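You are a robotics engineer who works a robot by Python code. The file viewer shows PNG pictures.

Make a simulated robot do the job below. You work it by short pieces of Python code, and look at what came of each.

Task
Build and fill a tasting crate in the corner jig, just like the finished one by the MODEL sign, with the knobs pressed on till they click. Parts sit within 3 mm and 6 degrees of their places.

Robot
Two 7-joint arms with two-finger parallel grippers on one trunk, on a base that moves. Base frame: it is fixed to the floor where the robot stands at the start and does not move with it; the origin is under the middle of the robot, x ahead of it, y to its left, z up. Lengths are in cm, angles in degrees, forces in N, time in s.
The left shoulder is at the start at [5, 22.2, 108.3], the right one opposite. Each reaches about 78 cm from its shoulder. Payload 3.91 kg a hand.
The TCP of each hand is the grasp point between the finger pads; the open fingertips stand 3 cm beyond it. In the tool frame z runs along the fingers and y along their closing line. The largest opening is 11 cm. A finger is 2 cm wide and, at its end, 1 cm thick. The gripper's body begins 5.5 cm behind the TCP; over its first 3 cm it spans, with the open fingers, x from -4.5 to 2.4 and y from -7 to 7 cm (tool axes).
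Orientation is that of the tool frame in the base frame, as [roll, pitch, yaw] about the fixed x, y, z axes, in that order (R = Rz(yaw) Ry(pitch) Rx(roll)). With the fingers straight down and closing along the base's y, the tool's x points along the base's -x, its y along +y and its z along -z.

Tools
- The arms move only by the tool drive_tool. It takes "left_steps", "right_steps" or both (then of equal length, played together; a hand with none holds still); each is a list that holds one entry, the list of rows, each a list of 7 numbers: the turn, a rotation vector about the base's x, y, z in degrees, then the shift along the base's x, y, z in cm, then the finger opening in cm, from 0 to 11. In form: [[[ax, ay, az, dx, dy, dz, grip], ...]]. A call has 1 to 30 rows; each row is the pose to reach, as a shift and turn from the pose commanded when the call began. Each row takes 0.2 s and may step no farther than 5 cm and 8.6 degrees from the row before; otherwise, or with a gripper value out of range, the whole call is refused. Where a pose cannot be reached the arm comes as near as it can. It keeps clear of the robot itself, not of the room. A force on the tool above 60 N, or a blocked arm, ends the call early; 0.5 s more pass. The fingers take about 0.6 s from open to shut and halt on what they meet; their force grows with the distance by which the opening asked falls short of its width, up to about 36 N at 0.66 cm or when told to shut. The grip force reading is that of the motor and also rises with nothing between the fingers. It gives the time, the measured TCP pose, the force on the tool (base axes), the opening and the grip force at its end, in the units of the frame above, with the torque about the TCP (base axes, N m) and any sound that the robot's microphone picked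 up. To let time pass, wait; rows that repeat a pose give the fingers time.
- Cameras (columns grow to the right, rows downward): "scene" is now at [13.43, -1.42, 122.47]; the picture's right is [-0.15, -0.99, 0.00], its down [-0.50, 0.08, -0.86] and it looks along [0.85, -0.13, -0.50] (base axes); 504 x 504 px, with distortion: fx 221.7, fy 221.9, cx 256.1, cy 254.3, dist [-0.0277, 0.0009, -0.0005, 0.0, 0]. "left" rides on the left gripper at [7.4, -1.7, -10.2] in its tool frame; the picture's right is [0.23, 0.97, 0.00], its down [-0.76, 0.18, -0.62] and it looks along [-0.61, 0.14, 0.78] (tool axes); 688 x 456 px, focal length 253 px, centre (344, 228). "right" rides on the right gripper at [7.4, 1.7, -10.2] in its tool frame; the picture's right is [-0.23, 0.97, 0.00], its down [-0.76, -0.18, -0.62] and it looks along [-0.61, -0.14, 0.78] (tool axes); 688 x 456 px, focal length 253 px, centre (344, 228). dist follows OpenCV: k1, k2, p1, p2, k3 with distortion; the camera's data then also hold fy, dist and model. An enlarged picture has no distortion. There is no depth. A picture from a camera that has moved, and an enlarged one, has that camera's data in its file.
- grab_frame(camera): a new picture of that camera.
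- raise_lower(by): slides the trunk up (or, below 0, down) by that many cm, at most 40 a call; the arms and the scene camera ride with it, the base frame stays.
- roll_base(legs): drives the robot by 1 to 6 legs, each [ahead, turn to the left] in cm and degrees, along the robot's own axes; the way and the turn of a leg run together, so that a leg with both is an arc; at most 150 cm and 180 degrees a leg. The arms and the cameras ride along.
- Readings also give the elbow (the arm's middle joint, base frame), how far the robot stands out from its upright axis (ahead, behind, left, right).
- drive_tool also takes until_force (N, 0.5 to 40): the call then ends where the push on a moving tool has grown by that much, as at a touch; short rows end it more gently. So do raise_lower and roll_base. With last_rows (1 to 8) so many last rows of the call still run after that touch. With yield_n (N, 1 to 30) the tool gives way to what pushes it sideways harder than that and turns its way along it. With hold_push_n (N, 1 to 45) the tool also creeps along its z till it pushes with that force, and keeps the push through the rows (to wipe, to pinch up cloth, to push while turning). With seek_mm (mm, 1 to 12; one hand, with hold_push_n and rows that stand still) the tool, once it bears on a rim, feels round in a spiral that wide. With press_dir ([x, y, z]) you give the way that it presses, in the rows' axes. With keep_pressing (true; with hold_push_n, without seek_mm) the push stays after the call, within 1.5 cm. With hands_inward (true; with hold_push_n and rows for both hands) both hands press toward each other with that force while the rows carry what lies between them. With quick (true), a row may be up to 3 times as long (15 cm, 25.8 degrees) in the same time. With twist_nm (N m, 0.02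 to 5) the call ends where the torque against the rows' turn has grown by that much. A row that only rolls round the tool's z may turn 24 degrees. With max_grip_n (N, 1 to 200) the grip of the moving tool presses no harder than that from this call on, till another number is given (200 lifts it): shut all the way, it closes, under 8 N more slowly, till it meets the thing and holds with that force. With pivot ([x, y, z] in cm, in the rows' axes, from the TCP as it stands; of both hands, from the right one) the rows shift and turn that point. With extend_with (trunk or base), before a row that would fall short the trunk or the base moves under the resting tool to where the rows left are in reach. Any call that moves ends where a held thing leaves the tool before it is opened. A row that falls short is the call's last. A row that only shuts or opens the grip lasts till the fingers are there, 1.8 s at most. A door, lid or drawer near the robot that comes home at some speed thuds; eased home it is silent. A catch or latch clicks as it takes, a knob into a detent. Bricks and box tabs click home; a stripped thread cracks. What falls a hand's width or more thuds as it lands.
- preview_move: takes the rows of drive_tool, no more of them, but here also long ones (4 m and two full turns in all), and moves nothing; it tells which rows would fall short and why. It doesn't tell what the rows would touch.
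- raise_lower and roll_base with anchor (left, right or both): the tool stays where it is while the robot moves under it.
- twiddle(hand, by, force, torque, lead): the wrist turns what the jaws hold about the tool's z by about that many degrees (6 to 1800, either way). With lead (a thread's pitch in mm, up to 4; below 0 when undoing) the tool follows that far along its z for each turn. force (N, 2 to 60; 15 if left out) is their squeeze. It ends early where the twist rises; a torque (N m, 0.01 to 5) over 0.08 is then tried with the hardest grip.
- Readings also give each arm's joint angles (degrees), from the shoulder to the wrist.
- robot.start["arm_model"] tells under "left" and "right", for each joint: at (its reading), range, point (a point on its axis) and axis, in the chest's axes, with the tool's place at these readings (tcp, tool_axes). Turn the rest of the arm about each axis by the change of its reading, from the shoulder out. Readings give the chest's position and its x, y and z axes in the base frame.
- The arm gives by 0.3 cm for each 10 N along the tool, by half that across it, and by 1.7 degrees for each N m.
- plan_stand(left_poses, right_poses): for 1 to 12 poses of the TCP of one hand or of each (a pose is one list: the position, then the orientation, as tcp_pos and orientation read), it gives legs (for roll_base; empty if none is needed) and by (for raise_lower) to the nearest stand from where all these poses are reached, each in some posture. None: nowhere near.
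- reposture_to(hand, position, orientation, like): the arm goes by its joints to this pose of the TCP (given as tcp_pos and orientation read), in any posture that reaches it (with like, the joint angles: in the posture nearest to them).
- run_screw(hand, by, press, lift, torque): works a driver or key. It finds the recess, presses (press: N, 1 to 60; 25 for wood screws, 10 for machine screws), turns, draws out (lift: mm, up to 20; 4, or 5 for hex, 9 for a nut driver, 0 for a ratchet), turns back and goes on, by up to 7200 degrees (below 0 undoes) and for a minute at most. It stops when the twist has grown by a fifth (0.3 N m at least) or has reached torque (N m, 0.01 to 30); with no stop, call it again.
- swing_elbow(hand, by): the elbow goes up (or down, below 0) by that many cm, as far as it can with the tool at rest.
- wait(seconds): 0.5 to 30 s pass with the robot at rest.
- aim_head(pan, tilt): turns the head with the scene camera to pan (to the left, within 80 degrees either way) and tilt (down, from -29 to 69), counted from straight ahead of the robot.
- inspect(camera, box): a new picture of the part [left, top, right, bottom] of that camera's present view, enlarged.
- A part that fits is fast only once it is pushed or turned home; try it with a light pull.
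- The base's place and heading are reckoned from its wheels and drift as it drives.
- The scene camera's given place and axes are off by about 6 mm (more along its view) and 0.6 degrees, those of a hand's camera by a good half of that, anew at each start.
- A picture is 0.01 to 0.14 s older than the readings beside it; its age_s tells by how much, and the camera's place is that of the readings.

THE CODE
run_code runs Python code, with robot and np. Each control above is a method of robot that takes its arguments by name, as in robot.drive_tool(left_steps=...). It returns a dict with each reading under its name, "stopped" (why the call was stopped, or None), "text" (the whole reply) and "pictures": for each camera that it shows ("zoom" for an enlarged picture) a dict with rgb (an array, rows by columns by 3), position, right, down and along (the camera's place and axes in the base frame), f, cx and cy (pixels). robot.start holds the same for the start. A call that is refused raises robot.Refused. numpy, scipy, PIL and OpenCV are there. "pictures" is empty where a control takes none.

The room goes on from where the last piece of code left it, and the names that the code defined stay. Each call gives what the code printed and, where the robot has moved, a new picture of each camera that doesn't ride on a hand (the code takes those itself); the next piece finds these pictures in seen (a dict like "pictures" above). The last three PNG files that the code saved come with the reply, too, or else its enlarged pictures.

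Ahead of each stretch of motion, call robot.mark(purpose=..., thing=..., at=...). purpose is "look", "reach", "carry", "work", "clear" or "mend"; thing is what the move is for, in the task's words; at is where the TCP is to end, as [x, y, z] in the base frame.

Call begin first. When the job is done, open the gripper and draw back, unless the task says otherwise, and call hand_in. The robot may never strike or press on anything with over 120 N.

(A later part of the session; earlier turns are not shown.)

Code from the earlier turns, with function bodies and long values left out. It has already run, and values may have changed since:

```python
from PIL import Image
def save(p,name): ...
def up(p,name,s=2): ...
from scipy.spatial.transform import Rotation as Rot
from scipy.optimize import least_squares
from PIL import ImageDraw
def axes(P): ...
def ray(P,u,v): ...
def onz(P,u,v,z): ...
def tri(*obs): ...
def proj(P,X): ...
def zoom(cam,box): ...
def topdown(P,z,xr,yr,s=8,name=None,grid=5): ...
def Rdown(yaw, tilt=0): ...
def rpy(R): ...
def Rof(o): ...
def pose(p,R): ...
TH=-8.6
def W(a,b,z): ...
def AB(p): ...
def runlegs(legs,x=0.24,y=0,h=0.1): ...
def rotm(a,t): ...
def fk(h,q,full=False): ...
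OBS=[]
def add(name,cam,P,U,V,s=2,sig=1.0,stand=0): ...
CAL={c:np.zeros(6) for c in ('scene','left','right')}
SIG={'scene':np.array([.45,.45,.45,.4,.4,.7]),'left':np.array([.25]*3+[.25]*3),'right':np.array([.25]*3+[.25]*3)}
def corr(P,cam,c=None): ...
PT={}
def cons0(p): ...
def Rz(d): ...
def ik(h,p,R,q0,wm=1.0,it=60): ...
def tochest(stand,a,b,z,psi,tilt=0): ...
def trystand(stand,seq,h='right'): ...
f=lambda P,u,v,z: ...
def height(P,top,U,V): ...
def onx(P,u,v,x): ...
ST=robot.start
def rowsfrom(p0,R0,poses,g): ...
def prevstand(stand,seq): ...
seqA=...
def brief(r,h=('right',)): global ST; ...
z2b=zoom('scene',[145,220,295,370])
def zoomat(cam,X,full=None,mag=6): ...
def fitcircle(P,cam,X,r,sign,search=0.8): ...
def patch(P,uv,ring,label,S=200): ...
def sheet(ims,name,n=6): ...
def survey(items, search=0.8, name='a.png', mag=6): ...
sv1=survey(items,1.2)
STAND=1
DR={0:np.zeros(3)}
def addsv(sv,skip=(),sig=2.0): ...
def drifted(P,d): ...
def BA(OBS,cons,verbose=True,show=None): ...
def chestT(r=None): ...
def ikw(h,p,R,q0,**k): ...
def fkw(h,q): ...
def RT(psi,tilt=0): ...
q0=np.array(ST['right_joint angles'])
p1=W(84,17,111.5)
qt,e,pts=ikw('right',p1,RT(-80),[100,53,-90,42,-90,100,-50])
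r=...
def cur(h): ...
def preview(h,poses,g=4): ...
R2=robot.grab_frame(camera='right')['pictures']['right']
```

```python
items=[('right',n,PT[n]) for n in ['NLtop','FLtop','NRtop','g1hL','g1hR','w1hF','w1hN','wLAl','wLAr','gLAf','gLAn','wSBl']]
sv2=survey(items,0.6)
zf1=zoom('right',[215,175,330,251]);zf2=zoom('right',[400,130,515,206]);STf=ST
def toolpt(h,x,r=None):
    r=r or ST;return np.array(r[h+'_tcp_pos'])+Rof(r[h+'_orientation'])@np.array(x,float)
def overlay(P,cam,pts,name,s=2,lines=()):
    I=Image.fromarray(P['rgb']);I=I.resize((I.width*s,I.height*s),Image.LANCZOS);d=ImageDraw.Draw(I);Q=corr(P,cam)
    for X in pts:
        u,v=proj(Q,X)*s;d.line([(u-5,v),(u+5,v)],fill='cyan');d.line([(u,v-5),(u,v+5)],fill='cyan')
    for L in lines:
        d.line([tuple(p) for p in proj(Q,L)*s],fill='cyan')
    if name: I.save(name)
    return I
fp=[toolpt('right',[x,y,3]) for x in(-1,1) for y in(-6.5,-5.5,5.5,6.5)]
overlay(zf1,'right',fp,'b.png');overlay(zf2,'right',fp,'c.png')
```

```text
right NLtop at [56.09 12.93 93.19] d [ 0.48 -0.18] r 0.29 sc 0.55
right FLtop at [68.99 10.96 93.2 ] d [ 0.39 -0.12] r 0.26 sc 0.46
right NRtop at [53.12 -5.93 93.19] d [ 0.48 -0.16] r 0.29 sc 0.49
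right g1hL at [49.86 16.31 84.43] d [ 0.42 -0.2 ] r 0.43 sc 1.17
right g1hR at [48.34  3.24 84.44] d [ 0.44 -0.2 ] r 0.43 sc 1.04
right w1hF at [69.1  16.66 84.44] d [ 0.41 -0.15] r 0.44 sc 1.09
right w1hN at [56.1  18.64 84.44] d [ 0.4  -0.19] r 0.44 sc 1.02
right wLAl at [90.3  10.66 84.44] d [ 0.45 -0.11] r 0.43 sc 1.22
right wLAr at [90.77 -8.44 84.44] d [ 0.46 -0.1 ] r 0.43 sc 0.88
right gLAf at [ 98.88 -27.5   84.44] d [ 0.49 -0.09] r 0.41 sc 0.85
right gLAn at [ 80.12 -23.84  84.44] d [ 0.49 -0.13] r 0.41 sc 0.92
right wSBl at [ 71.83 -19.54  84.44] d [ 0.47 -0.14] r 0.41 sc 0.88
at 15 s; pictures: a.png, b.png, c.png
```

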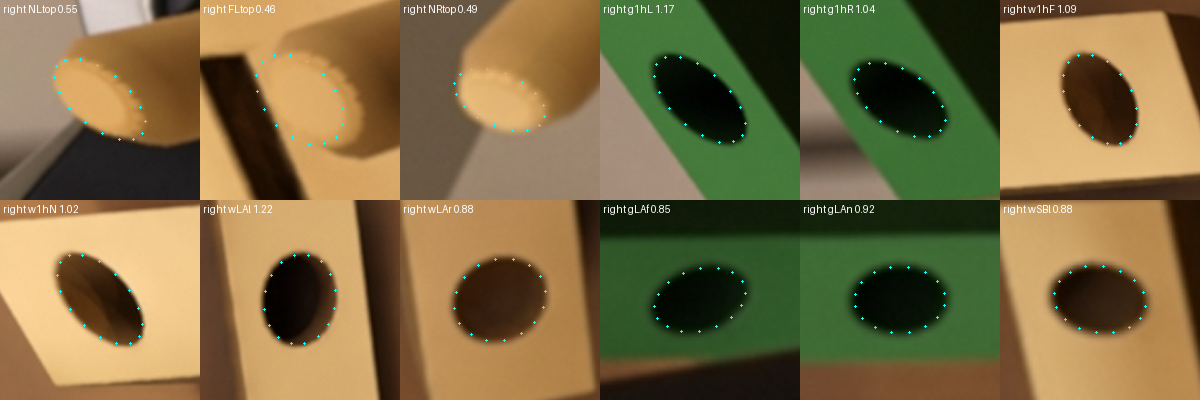

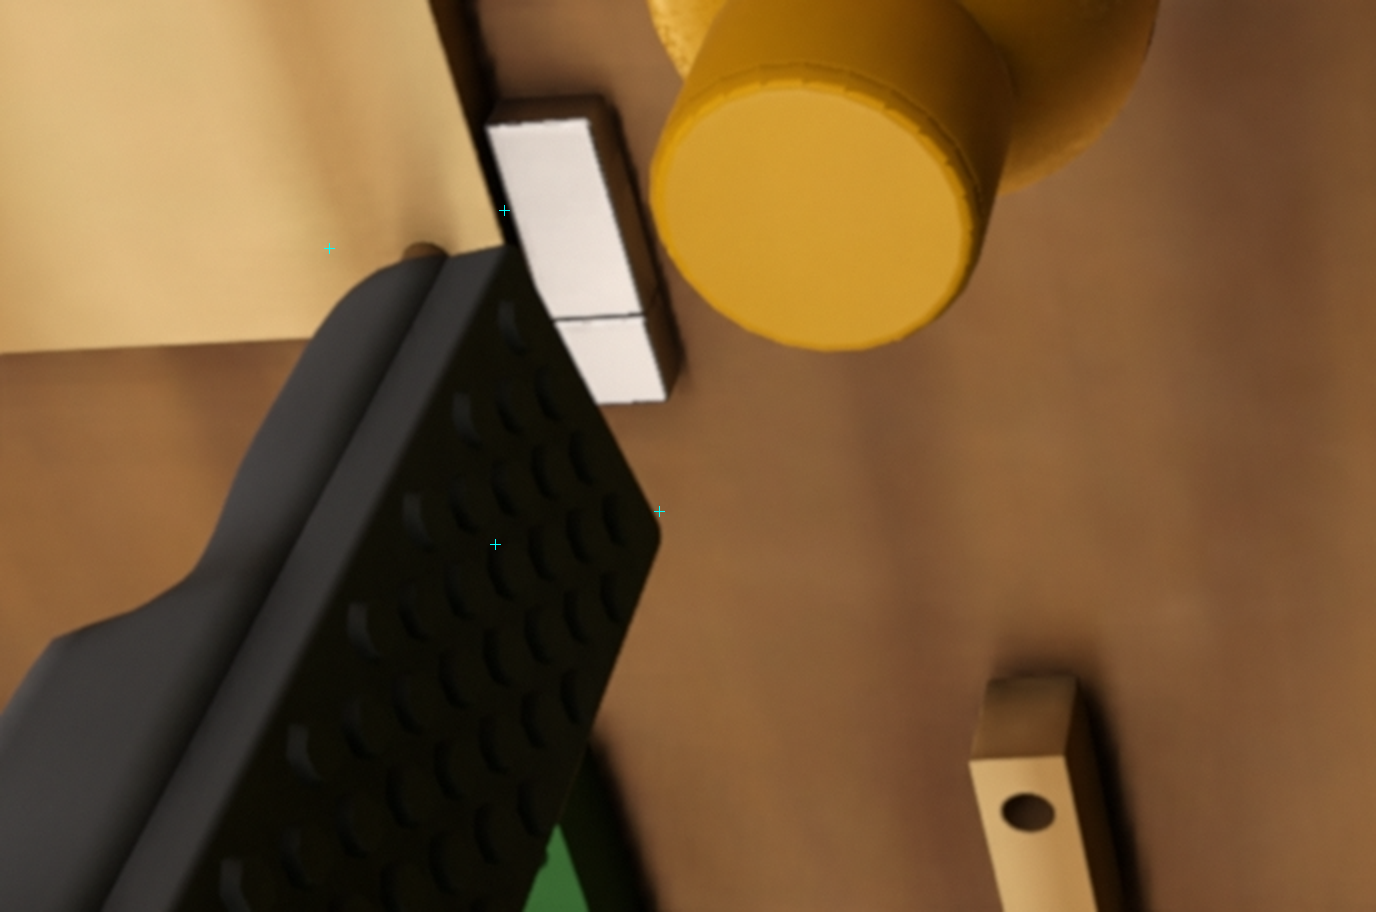

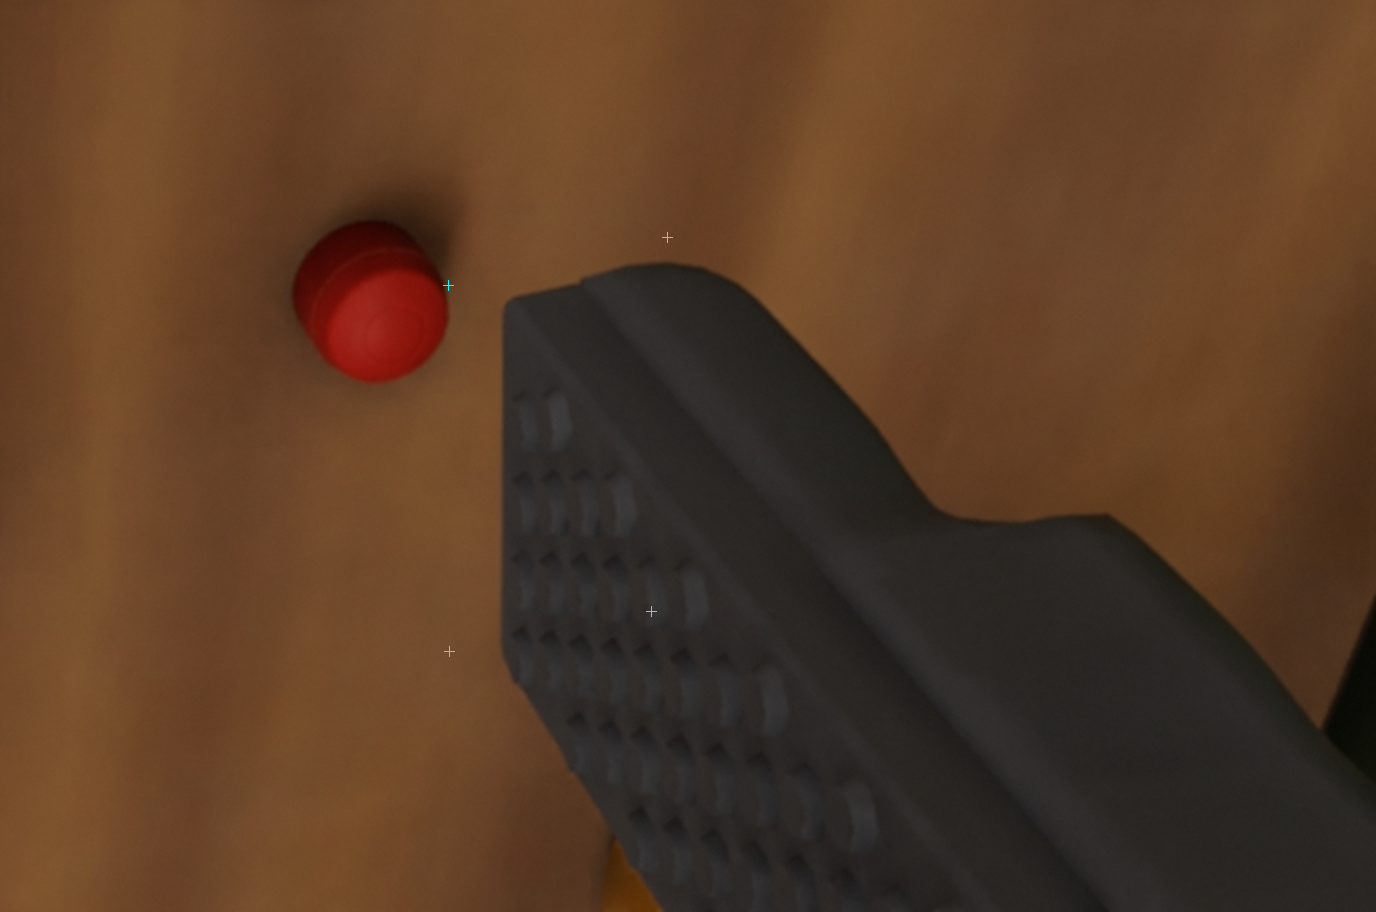

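```python
addsv(sv2,sig=2.5)
FP={'fp1':[1,-5.53,3],'fp2':[-1,-5.53,3],'fp3':[1,5.53,3],'fp4':[-1,5.53,3]}
for n,P,u,v in (('fp1',zf1,513,243),('fp2',zf1,662,537),('fp3',zf2,505,298),('fp4',zf2,503,660)):
    add(n,'right',P,u,v,2,2,1);PT[n]=toolpt('right',FP[n],STf)
def cons1(p):
    r=cons0(p);Rf=Rof(STf['right_orientation']);p0=np.array(STf['right_tcp_pos'])
    d=np.array([Rf.T@(p[n]-p0)-FP[n] for n in FP]);m=d.mean(0)
    return r+list((d-m).ravel()/0.05)+list(m/np.array([.05,.05,.1]))
BA(OBS,cons1,show=['NRtop','NLtop','FLtop','FRtop','wLAl','wLAr','baseNR'])
print(np.linalg.norm(PT['NRtop']-PT['NLtop']),np.linalg.norm(PT['FLtop']-PT['NLtop']))
print([Rof(STf['right_orientation']).T@(PT[n]-STf['right_tcp_pos']) for n in FP])
```

```text
scene [-0.73 -0.51  0.32  0.05  0.05  0.09] [0.05 0.06 0.03 0.07 0.08 0.06]
left [ 0.12  0.31  0.6  -0.02 -0.01  0.43] [0.15 0.12 0.07 0.08 0.1  0.1 ]
right [ 0.03 -0.04  0.36 -0.29  0.08 -0.56] [0.06 0.04 0.04 0.04 0.07 0.08]
drift {0: array([-0.58, -0.03,  0.21])}
FLtop [68.78 10.98 92.95] AB [66.37 21.14] [0.03 0.02 0.1 ]
FRtop [65.77 -7.99 92.95] AB [66.22  1.94] [0.03 0.02 0.1 ]
NLtop [55.76 13.04 92.94] AB [53.18 21.24] [0.03 0.03 0.1 ]
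NRtop [52.74 -5.91 92.94] AB [53.03  2.04] [0.03 0.03 0.1 ]
baseNR [51.41 -6.93 83.06] AB [51.87  0.83] [0.05 0.04 0.11]
wLAl [90.15 10.64 84.16] AB [87.55 24.  ] [0.05 0.03 0.1 ]
wLAr [90.56 -8.56 84.16] AB [90.82  5.08] [0.05 0.03 0.1 ]
rms 0.45 [('g1cNR', 'scene', 0, array([-3.3, -0.4]))]
19.197904319844888 13.191159109580864
[array([ 0.98, -5.56,  2.86]), array([-0.98, -5.59,  2.87]), array([1.  , 5.53, 2.87]), array([-0.96,  5.53,  2.89])]
at 15 s; pictures: none, as the robot has not moved
```

```python
zh=zoom('scene',[150,30,280,160])
gl=[[toolpt('right',[x,0,z]) for x in(-8,12)] for z in range(-14,4,2)]+[[toolpt('right',[x,0,z]) for z in(-14,3)] for x in range(-8,13,2)]
overlay(zh,'scene',[toolpt('right',[0,0,0]),toolpt('right',[7.4,1.7,-10.2])],'a.png',2,gl)
from scipy.spatial.transform import Slerp
def path(p0,R0,g0,wps,v=3.8,w=7.5,blend=3.0,acc=3,dec=3):
    # wps: (pos,R or None,grip or None); returns list of (p,R,g) with rounded corners and eased speed
    P=[np.array(p0,float)];Rs=[R0];G=[g0]
    for p,R,g in wps: P.append(np.array(p,float));Rs.append(Rs[-1] if R is None else R);G.append(G[-1] if g is None else g)
    n=len(P)-1;sl=Slerp(np.arange(n+1),Rot.from_matrix(np.array(Rs)))
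    t=np.linspace(0,n,n*200+1);X=np.array([np.interp(t,np.arange(n+1),np.array(P)[:,k]) for k in range(3)]).T
    for i in range(1,n):
        l0=np.linalg.norm(P[i]-P[i-1]);l1=np.linalg.norm(P[i+1]-P[i])
        if min(l0,l1)<1e-3: continue
        f0=min(.5,blend/l0);f1=min(.5,blend/l1);a=P[i]+(P[i-1]-P[i])*f0;b=P[i]+(P[i+1]-P[i])*f1
        m=(t>i-f0)&(t<i+f1);s=np.where(t[m]<i,.5*(t[m]-(i-f0))/f0,.5+.5*(t[m]-i)/f1)[:,None]
        X[m]=(1-s)**2*a+2*s*(1-s)*P[i]+s**2*b
    Q=sl(t);ds=np.maximum(np.linalg.norm(np.diff(X,axis=0),axis=1)/v,np.degrees((Q[1:]*Q[:-1].inv()).magnitude())/w)+1e-9
    S=np.r_[0,np.cumsum(ds)];L=S[-1];N=1
    while True:
        k=np.arange(1,N+1);sp=np.minimum(1,np.minimum(k/acc,(N+1-k)/dec) )*np.where(k==N,.6,1)
        if sp.sum()>=L: break
        N+=1
    tt=np.interp(np.cumsum(sp)/sp.sum()*L,S,t);tt[-1]=n
    return [(np.array([np.interp(x,t,X[:,k]) for k in range(3)]),sl(x).as_matrix(),float(np.interp(x,np.arange(n+1),G))) for x in tt]
GRIP={'left':11.,'right':11.}
def torows(p0,R0,pp): return [[*map(float,Rot.from_matrix(R@R0.T).as_rotvec(degrees=True)),*map(float,p-p0),float(np.clip(g,0,11))] for p,R,g in pp]
def go(h,wps,v=3.8,w=7.5,blend=3.0,dry=False,tail=(),acc=3,dec=3,**kw):
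    p0,R0=cur(h);pp=path(p0,R0,GRIP[h],wps,v,w,blend,acc,dec)
    for g in tail: pp.append((pp[-1][0],pp[-1][1],g))
    rows=torows(p0,R0,pp);assert len(rows)<=30,len(rows)
    pv=robot.preview_move(**{h+'_steps':[rows]})['text']
    if dry or 'every row is in reach' not in pv:
        print(len(rows),'rows:',pv)
        if not dry: raise RuntimeError('not in reach')
        return
    r=robot.drive_tool(**{h+'_steps':[rows]},**kw);GRIP[h]=rows[-1][6];brief(r,(h,))
    p,R=cur(h);print('   err',p-pp[-1][0],Rot.from_matrix(R@pp[-1][1].T).as_rotvec(degrees=True),'AB',AB(p))
    return r
def mark(purpose,thing,at): robot.mark(purpose=purpose,thing=thing,at=[round(float(x),1) for x in at])
def Rx(u,tilt=0):
    # tool pointing down with its +x (camera side) along horizontal u
    return Rdown(np.degrees(np.arctan2(-u[1],-u[0])),tilt)
UP=np.array([0,0,1.])
def unit(v): return v/np.linalg.norm(v)
ZT=82.05;ZB=83.06;HS=2.1
u=unit(PT['wLAl']-PT['wLAr']);g=PT['wLAl']-7.6*u;g[2]=ZT+3.5;Rg=Rx(u)
print(AB(g));go('right',[(g+UP*12,Rg,4.5),(g,None,None)],dry=True)
```

```text
[88.84 16.51 85.55]
10 rows: every row is in reach
at 15 s; pictures: scene, a.png
```

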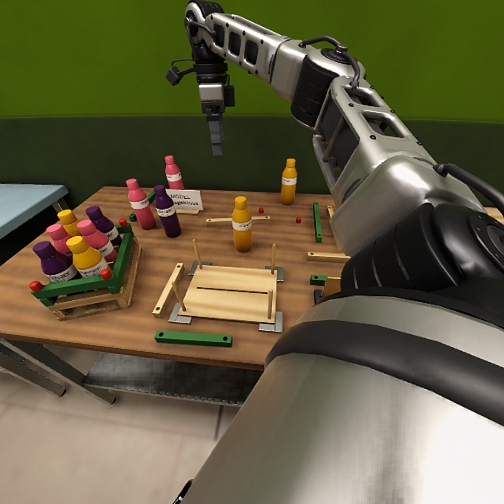

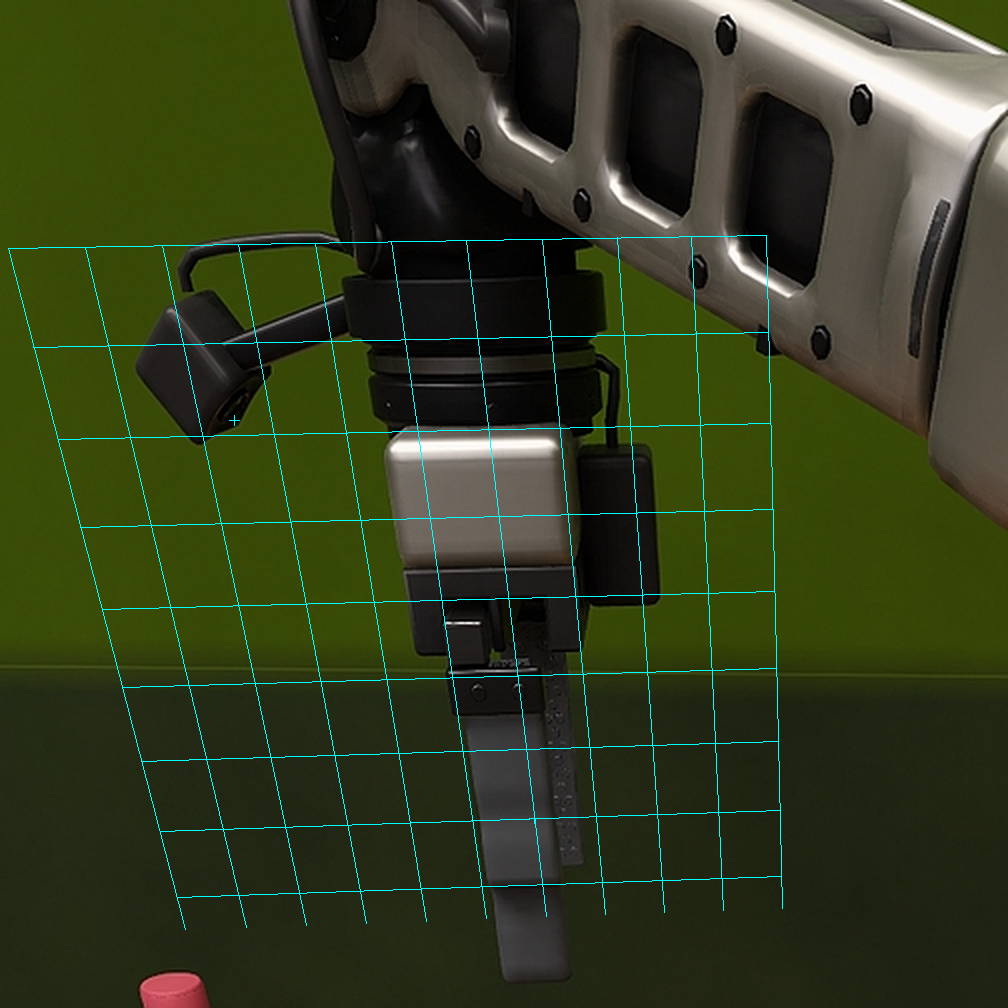

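```python
mark('reach','long wooden slat',g)
go('right',[(g+UP*12,Rg,4.0),(g,None,None)])
R3=robot.grab_frame(camera='right')['pictures']['right'];up(R3,'b.png')
sv=survey([('right','wLAl',PT['wLAl'])],0.5,mag=3)
print('hole in tool',cur('right')[1].T@(sv[('right','wLAl')][2]-cur('right')[0]))
zz=zoom('scene',[180,170,270,260]);overlay(zz,'scene',[toolpt('right',[x,y,3]) for x in(-1,1) for y in(-3,-2,2,3)],'c.png')
```

```text
t 17.0 stopped=None base=[15.26, -4.77, 51.8] chestz=114.0
 right pos [90.15, 3.03, 85.6] ori [-179.9, -0.2, 91.2] F [-0.2, 0.1, -0.6] T [0.01, 0.01, -0.02] w 4.01 gf 0.0 q [81.0, 47.7, -97.5, 29.3, -80.3, 77.9, -58.5] elbow [65.42, -10.61, 110.42]
 right joints allow a turn about the tool's z of: [230.0, -110.0]
   err [-0.16 -0.01  0.05] [ 0.2   0.1  -0.01] AB [88.68 16.48 85.6 ]
right wLAl at [90.23 10.64 84.16] d [0.08 0.01] r 0.45 sc 1.29
hole in tool [7.6  0.25 1.47]
at 17 s; pictures: scene, b.png, a.png, c.png
```

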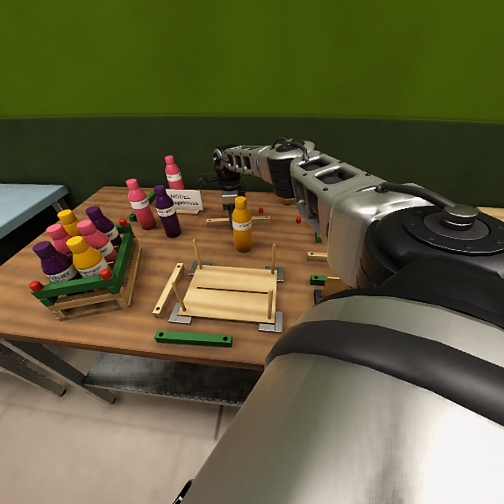

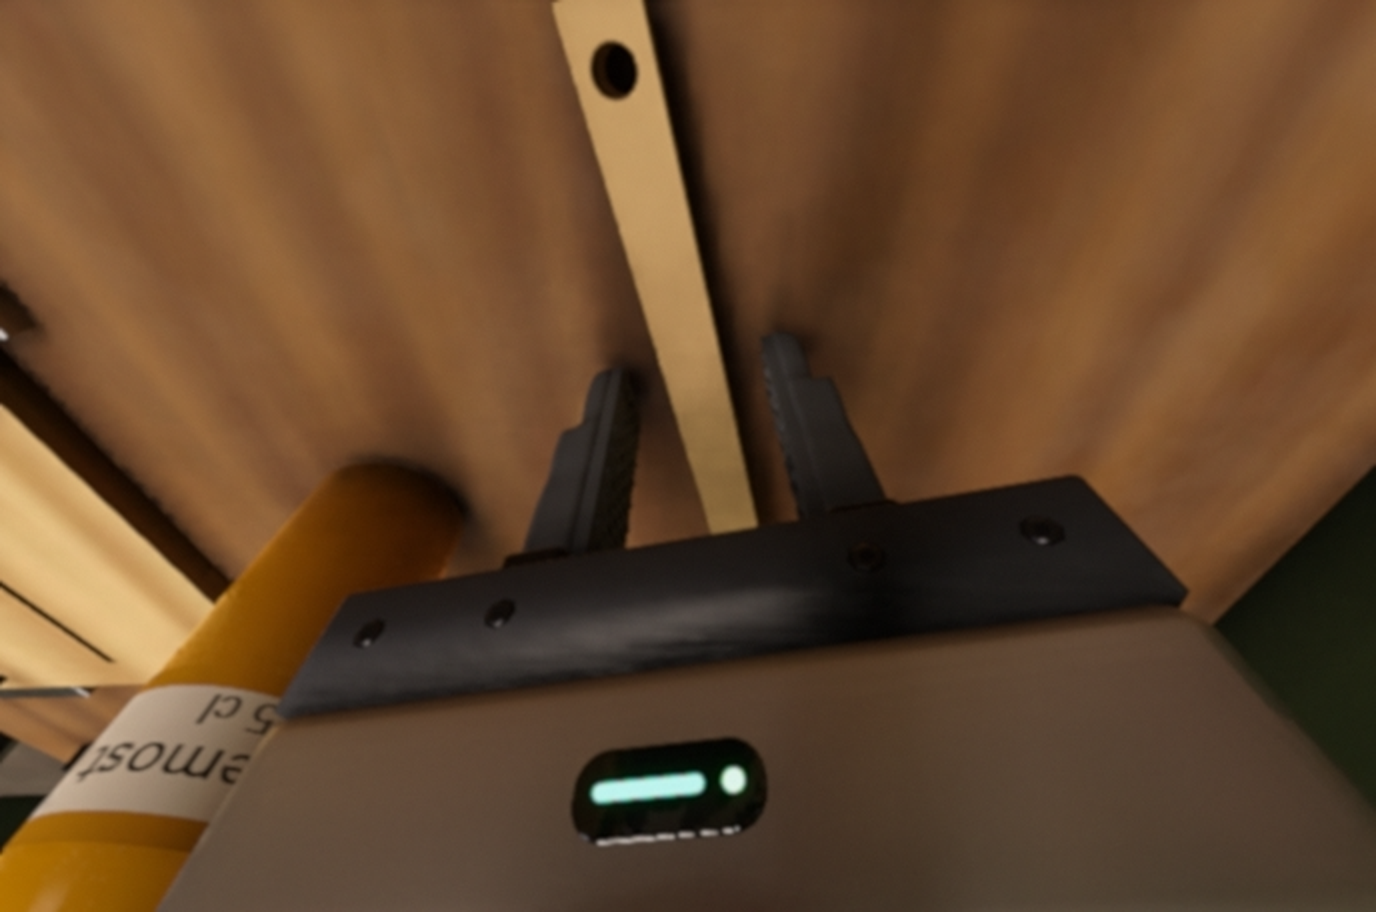

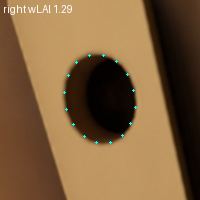

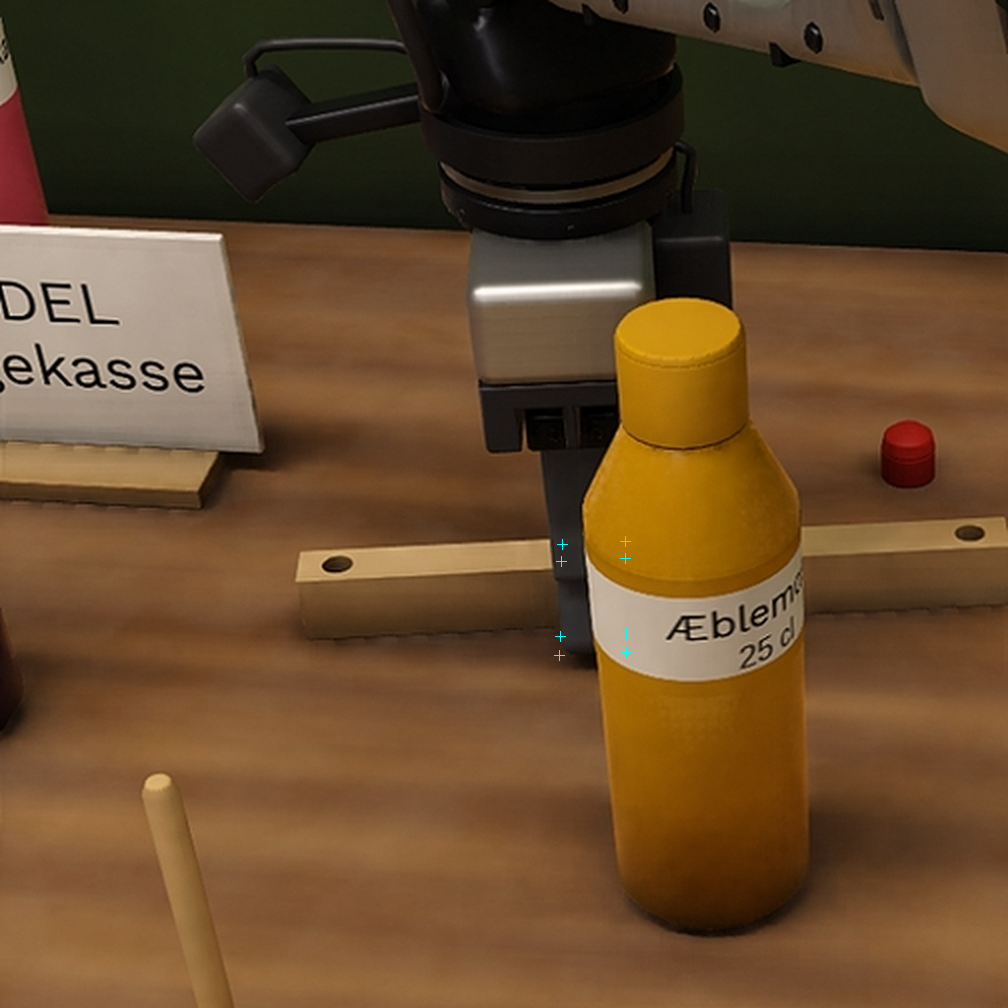

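```python
def grip(h,g,**kw):
    r=robot.drive_tool(**{h+'_steps':[[[0,0,0,0,0,0,float(g)]]]},**kw);GRIP[h]=g;brief(r,(h,));return r
grip('right',0)
gp=cur('right')[0].copy();hin=np.array([7.6,0,gp[2]-(ZT+HS)])
d1,d2=PT['FLtop'],PT['FRtop'];u=unit((d1-d2)*[1,1,0]);Rp=Rx(u)
hov=d1-7.6*u;hov[2]=d1[2]+0.8+HS+hin[2]
mark('carry','long wooden slat',[hov[0],hov[1],gp[2]+1.0])
go('right',[(gp+UP*8,None,None),(W(85,16,104),None,None),(hov*[1,1,0]+UP*104,Rp,None),(hov,None,None)],blend=4)
def hover_check(h,hin,L,d1,d2,scene=True):
    p,R=cur(h);H1=p+R@hin;H2=p+R@(hin-[L,0,0])
    it=[(h,'hole1',H1)]+([('scene','hole1',H1),('scene','hole2',H2),('scene','d1top',d1),('scene','d2top',d2)] if scene else [])
    sv=survey(it,0.35,mag=4)
    if (h,'hole1') in sv: print('hole in tool',R.T@(sv[(h,'hole1')][2]-p))
    print('model hole-dowel',(H1-d1),(H2-d2))
    return sv
sv=hover_check('right',hin,19.2,d1,d2)
P=zoomat('right',d1,mag=4)
if P: overlay(P,'right',[d1],'b.png')
zz=zoom('scene',[175,190,305,320]);up(zz,'c.png')
```

```text
t 17.6 stopped=None base=[15.26, -4.77, 51.8] chestz=114.0
 right pos [90.13, 2.9, 85.65] ori [-179.9, -0.2, 91.3] F [0.8, -0.6, 0.3] T [-0.03, -0.03, 0.0] w 1.44 gf 36.2 q [81.0, 48.0, -97.5, 29.7, -80.4, 77.8, -58.4] elbow [65.57, -10.78, 110.31]
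 right joints allow a turn about the tool's z of: [230.0, -110.0]
t 20.8 stopped=None base=[15.26, -4.77, 51.8] chestz=113.9
 right pos [67.53, 3.58, 97.33] ori [-179.9, 0.4, 81.1] F [-0.4, 0.7, -0.4] T [0.0, 0.0, 0.02] w 1.44 gf 36.2 q [105.4, 75.4, -103.1, 110.7, -85.7, 90.7, 5.6] elbow [64.01, -24.9, 116.2]
 right joints allow a turn about the tool's z of: [160.0, -170.0]
   err [-0.06  0.11 -0.02] [-0.38  0.16  0.13] AB [66.24 13.64 97.33]
right hole1 at [68.97 11.2  95.78] d [0.27 0.12] r 0.46 sc 1.09
scene hole1 at [68.93 11.35 95.78] d [0.23 0.27] r 0.41 sc 0.81
scene hole2 at [65.97 -7.66 95.91] d [0.24 0.23] r 0.43 sc 0.80
scene d1top at [68.98 10.91 92.95] d [ 0.2  -0.07] r 0.19 sc 0.25
scene d2top at [66.07 -8.38 92.95] d [ 0.3  -0.39] r 0.23 sc 0.14
hole in tool [7.76 0.25 1.5 ]
model hole-dowel [-0.08  0.1   2.83] [-0.04  0.1   2.96]
at 21 s; pictures: scene, a.png, b.png, c.png
```

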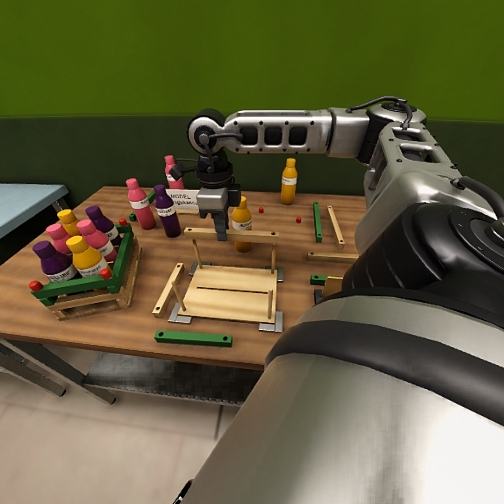

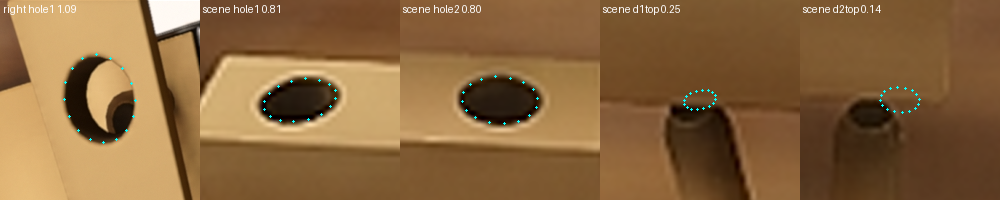

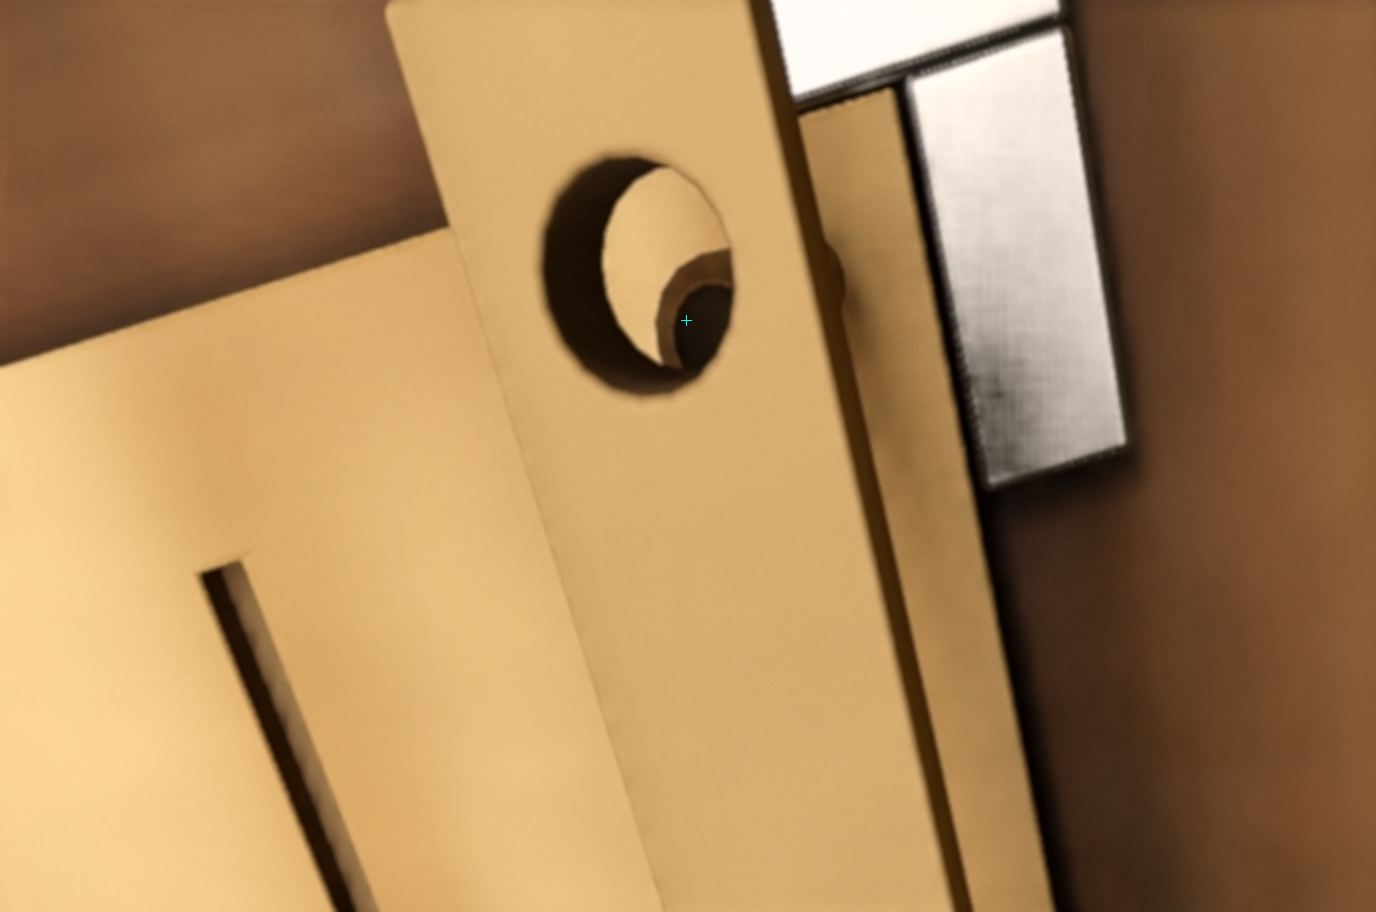

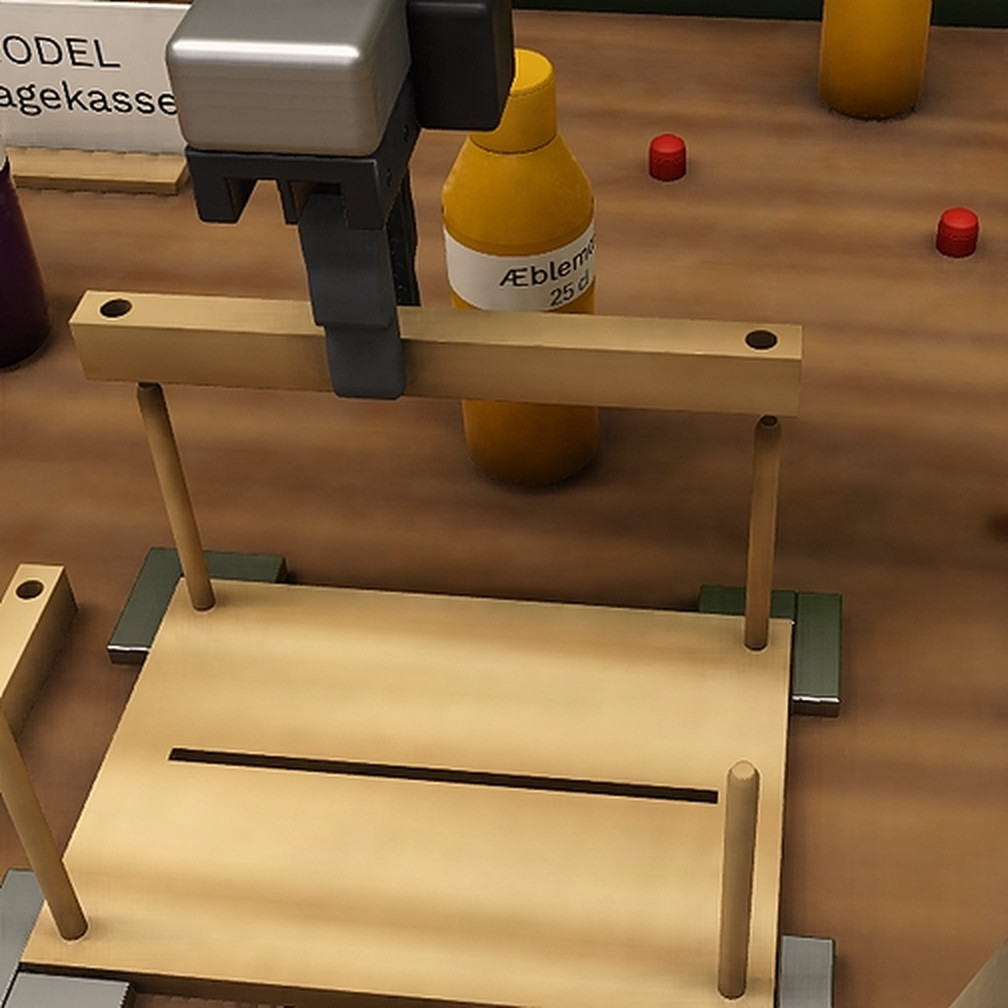

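```python
dt=onz(corr(P,'right'),713/2,335/2,d1[2]);print('dowel by hand cam',dt,'hole',sv[('right','hole1')][2])
e=(dt-sv[('right','hole1')][2])*[1,1,0]+np.array([-0.02,-0.02,0]);print(e)
def steps(h,ds,g=None,R=None,**kw):
    # ds: list of cumulative shifts from the present pose
    p0,R0=cur(h);g=GRIP[h] if g is None else g
    rows=torows(p0,R0,[(p0+np.array(d,float),R0 if R is None else R,g) for d in ds])
    r=robot.drive_tool(**{h+'_steps':[rows]},**kw);GRIP[h]=g;brief(r,(h,));p,Rn=cur(h);print('   err',p-p0-ds[-1],'AB',AB(p));return r
steps('right',[e-UP*.15,e-UP*.45,e-UP*.9,e-UP*1.4,e-UP*1.9,e-UP*2.4],until_force=3)
P=zoomat('right',d1,mag=4);overlay(P,'right',[d1],'b.png',1)
zz=zoom('scene',[175,190,305,320]);up(zz,'c.png')
```

```text
dowel by hand cam [68.9  10.86 92.95] hole [68.97 11.2  95.78]
[-0.1  -0.37  0.  ]
t 22.4 stopped=None base=[15.26, -4.77, 51.8] chestz=113.9
 right pos [67.53, 3.29, 94.92] ori [-180.0, 0.4, 81.1] F [0.4, -0.1, -0.7] T [-0.03, -0.02, 0.0] w 1.44 gf 35.7 q [102.5, 76.2, -104.2, 111.5, -87.9, 87.3, 5.6] elbow [63.98, -25.16, 115.29]
 right joints allow a turn about the tool's z of: [160.0, -170.0]
   err [ 0.1   0.08 -0.01] AB [66.28 13.35 94.92]
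at 22 s; pictures: scene, b.png, c.png
```

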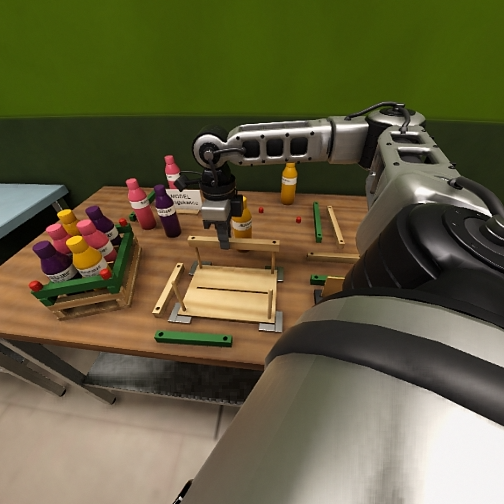

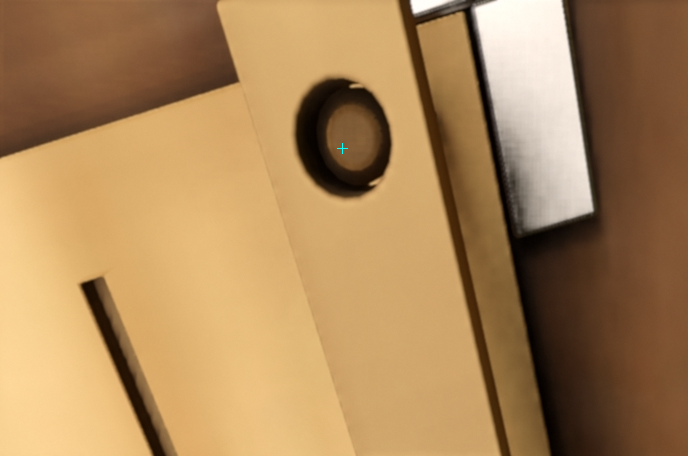

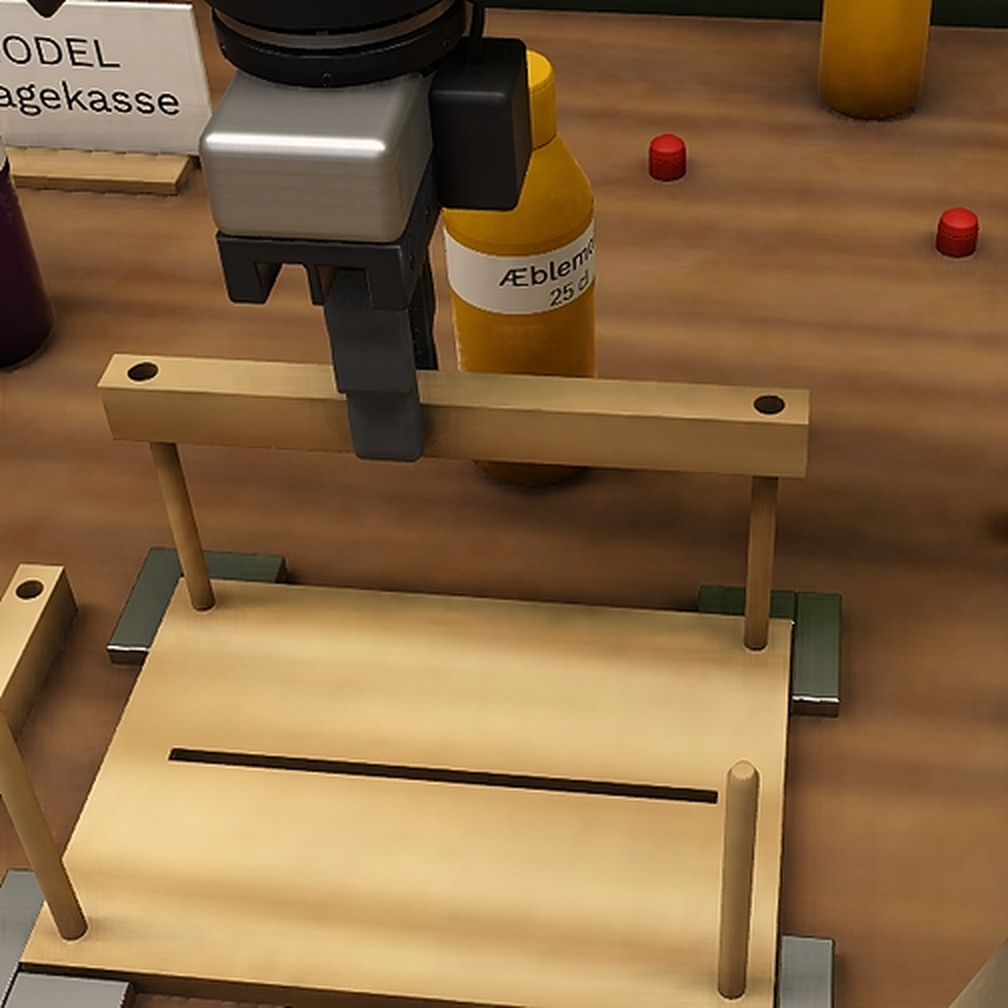

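```python
p,_=cur('right');D=p[2]-86.6+0.25
steps('right',[-UP*D*k/10 for k in range(1,11)],until_force=6)
zz=zoom('scene',[165,210,295,340]);up(zz,'c.png')
```

```text
t 26.6 stopped=stopped in row 10 (right hand): the force on the tool changed by as much as was asked; the commanded pose now lies on the row's line, as far along as the tool got base=[15.26, -4.77, 51.8] chestz=113.9
 right pos [67.57, 3.34, 86.75] ori [180.0, 0.1, 81.1] F [0.5, -0.1, -0.4] T [0.07, -0.03, -0.02] w 1.44 gf 36.1 q [95.0, 74.0, -111.5, 109.4, -94.3, 73.9, 6.3] elbow [64.38, -24.14, 114.06]
 right joints allow a turn about the tool's z of: [160.0, -170.0] | stopped in row 10 (right hand): the force on the tool changed by as much as was asked; the commanded pose now lies on the row's line, as far along as the tool got
   err [0.04 0.05 0.4 ] AB [66.31 13.41 86.75]
at 27 s; pictures: scene, c.png
```

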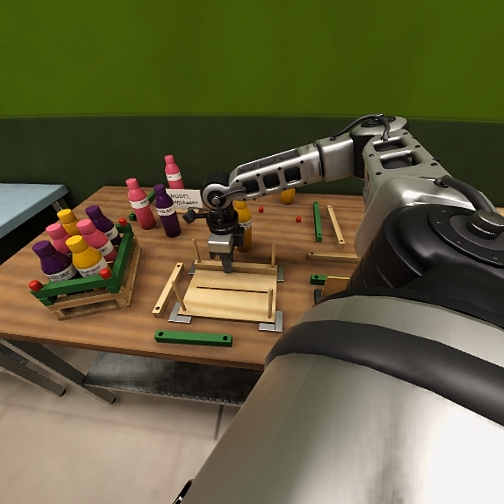

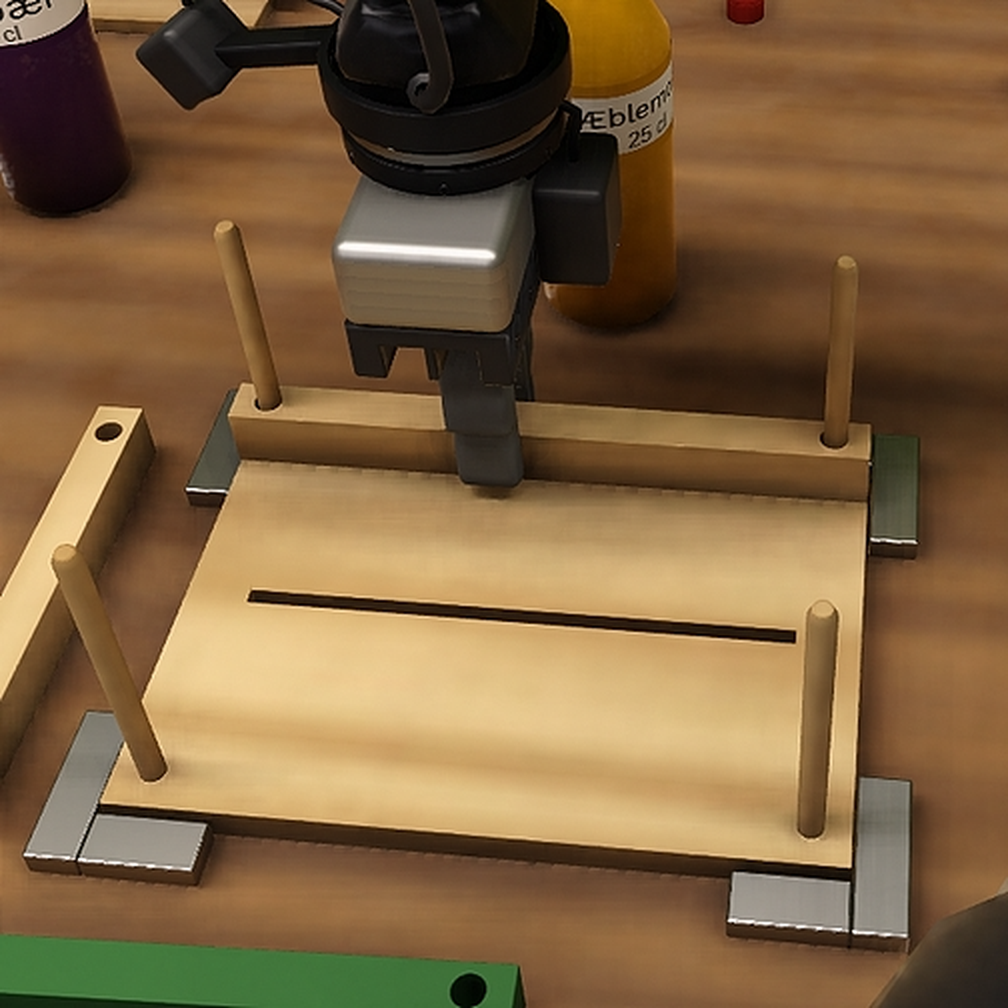

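```python
p,R=cur('right')
u=unit((PT['wLBn']-PT['wLBf'])*[1,1,0]);g=PT['wLBn']-7.6*u;g[2]=ZT+3.5;Rg=Rx(u);print(AB(g))
mark('clear','long wooden slat',p+UP*12)
grip('right',3.6)
mark('reach','second long wooden slat',g)
go('right',[(p+UP*13,None,None),(g+UP*13,Rg,3.8),(g,None,None)],blend=5)
R3=robot.grab_frame(camera='right')['pictures']['right'];up(R3,'b.png')
sv=survey([('right','wLBn',PT['wLBn']),('right','gLAn',PT['gLAn']),('scene','wLBn',PT['wLBn'])],0.5,mag=3)
print('hole in tool',cur('right')[1].T@(sv[('right','wLBn')][2]-cur('right')[0]))
```

```text
[ 87.52 -17.64  85.55]
t 27.1 stopped=None base=[15.26, -4.77, 51.8] chestz=113.9
 right pos [67.56, 3.34, 86.74] ori [180.0, 0.1, 81.1] F [0.1, 0.0, 0.3] T [0.02, -0.01, -0.01] w 3.58 gf 0.0 q [95.0, 74.0, -111.5, 109.4, -94.3, 73.9, 6.3] elbow [64.38, -24.14, 114.06]
 right joints allow a turn about the tool's z of: [160.0, -170.0]
t 31.8 stopped=None base=[15.26, -4.77, 51.8] chestz=114.0
 right pos [83.75, -30.75, 85.35] ori [-179.8, -0.2, 173.3] F [0.2, -0.2, -0.4] T [0.0, 0.03, 0.01] w 3.79 gf 0.0 q [106.8, 102.7, -120.8, 65.7, -87.5, 75.7, -157.8] elbow [56.28, -36.2, 111.81]
 right joints allow a turn about the tool's z of: [330.0, -10.0]
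   err [-0.15 -0.23 -0.2 ] [-0.18  0.22  0.07] AB [ 87.41 -17.88  85.35]
right wLBn at [ 76.48 -29.6   84.16] d [0.13 0.03] r 0.45 sc 1.13
right gLAn at [ 79.89 -23.97  84.16] d [ 0.09 -0.  ] r 0.45 sc 1.16
scene wLBn at [ 76.37 -29.65  84.16] d [ 0.02 -0.02] r 0.41 sc 0.57
hole in tool [7.35 0.3  1.21]
at 32 s; pictures: scene, b.png, a.png
```

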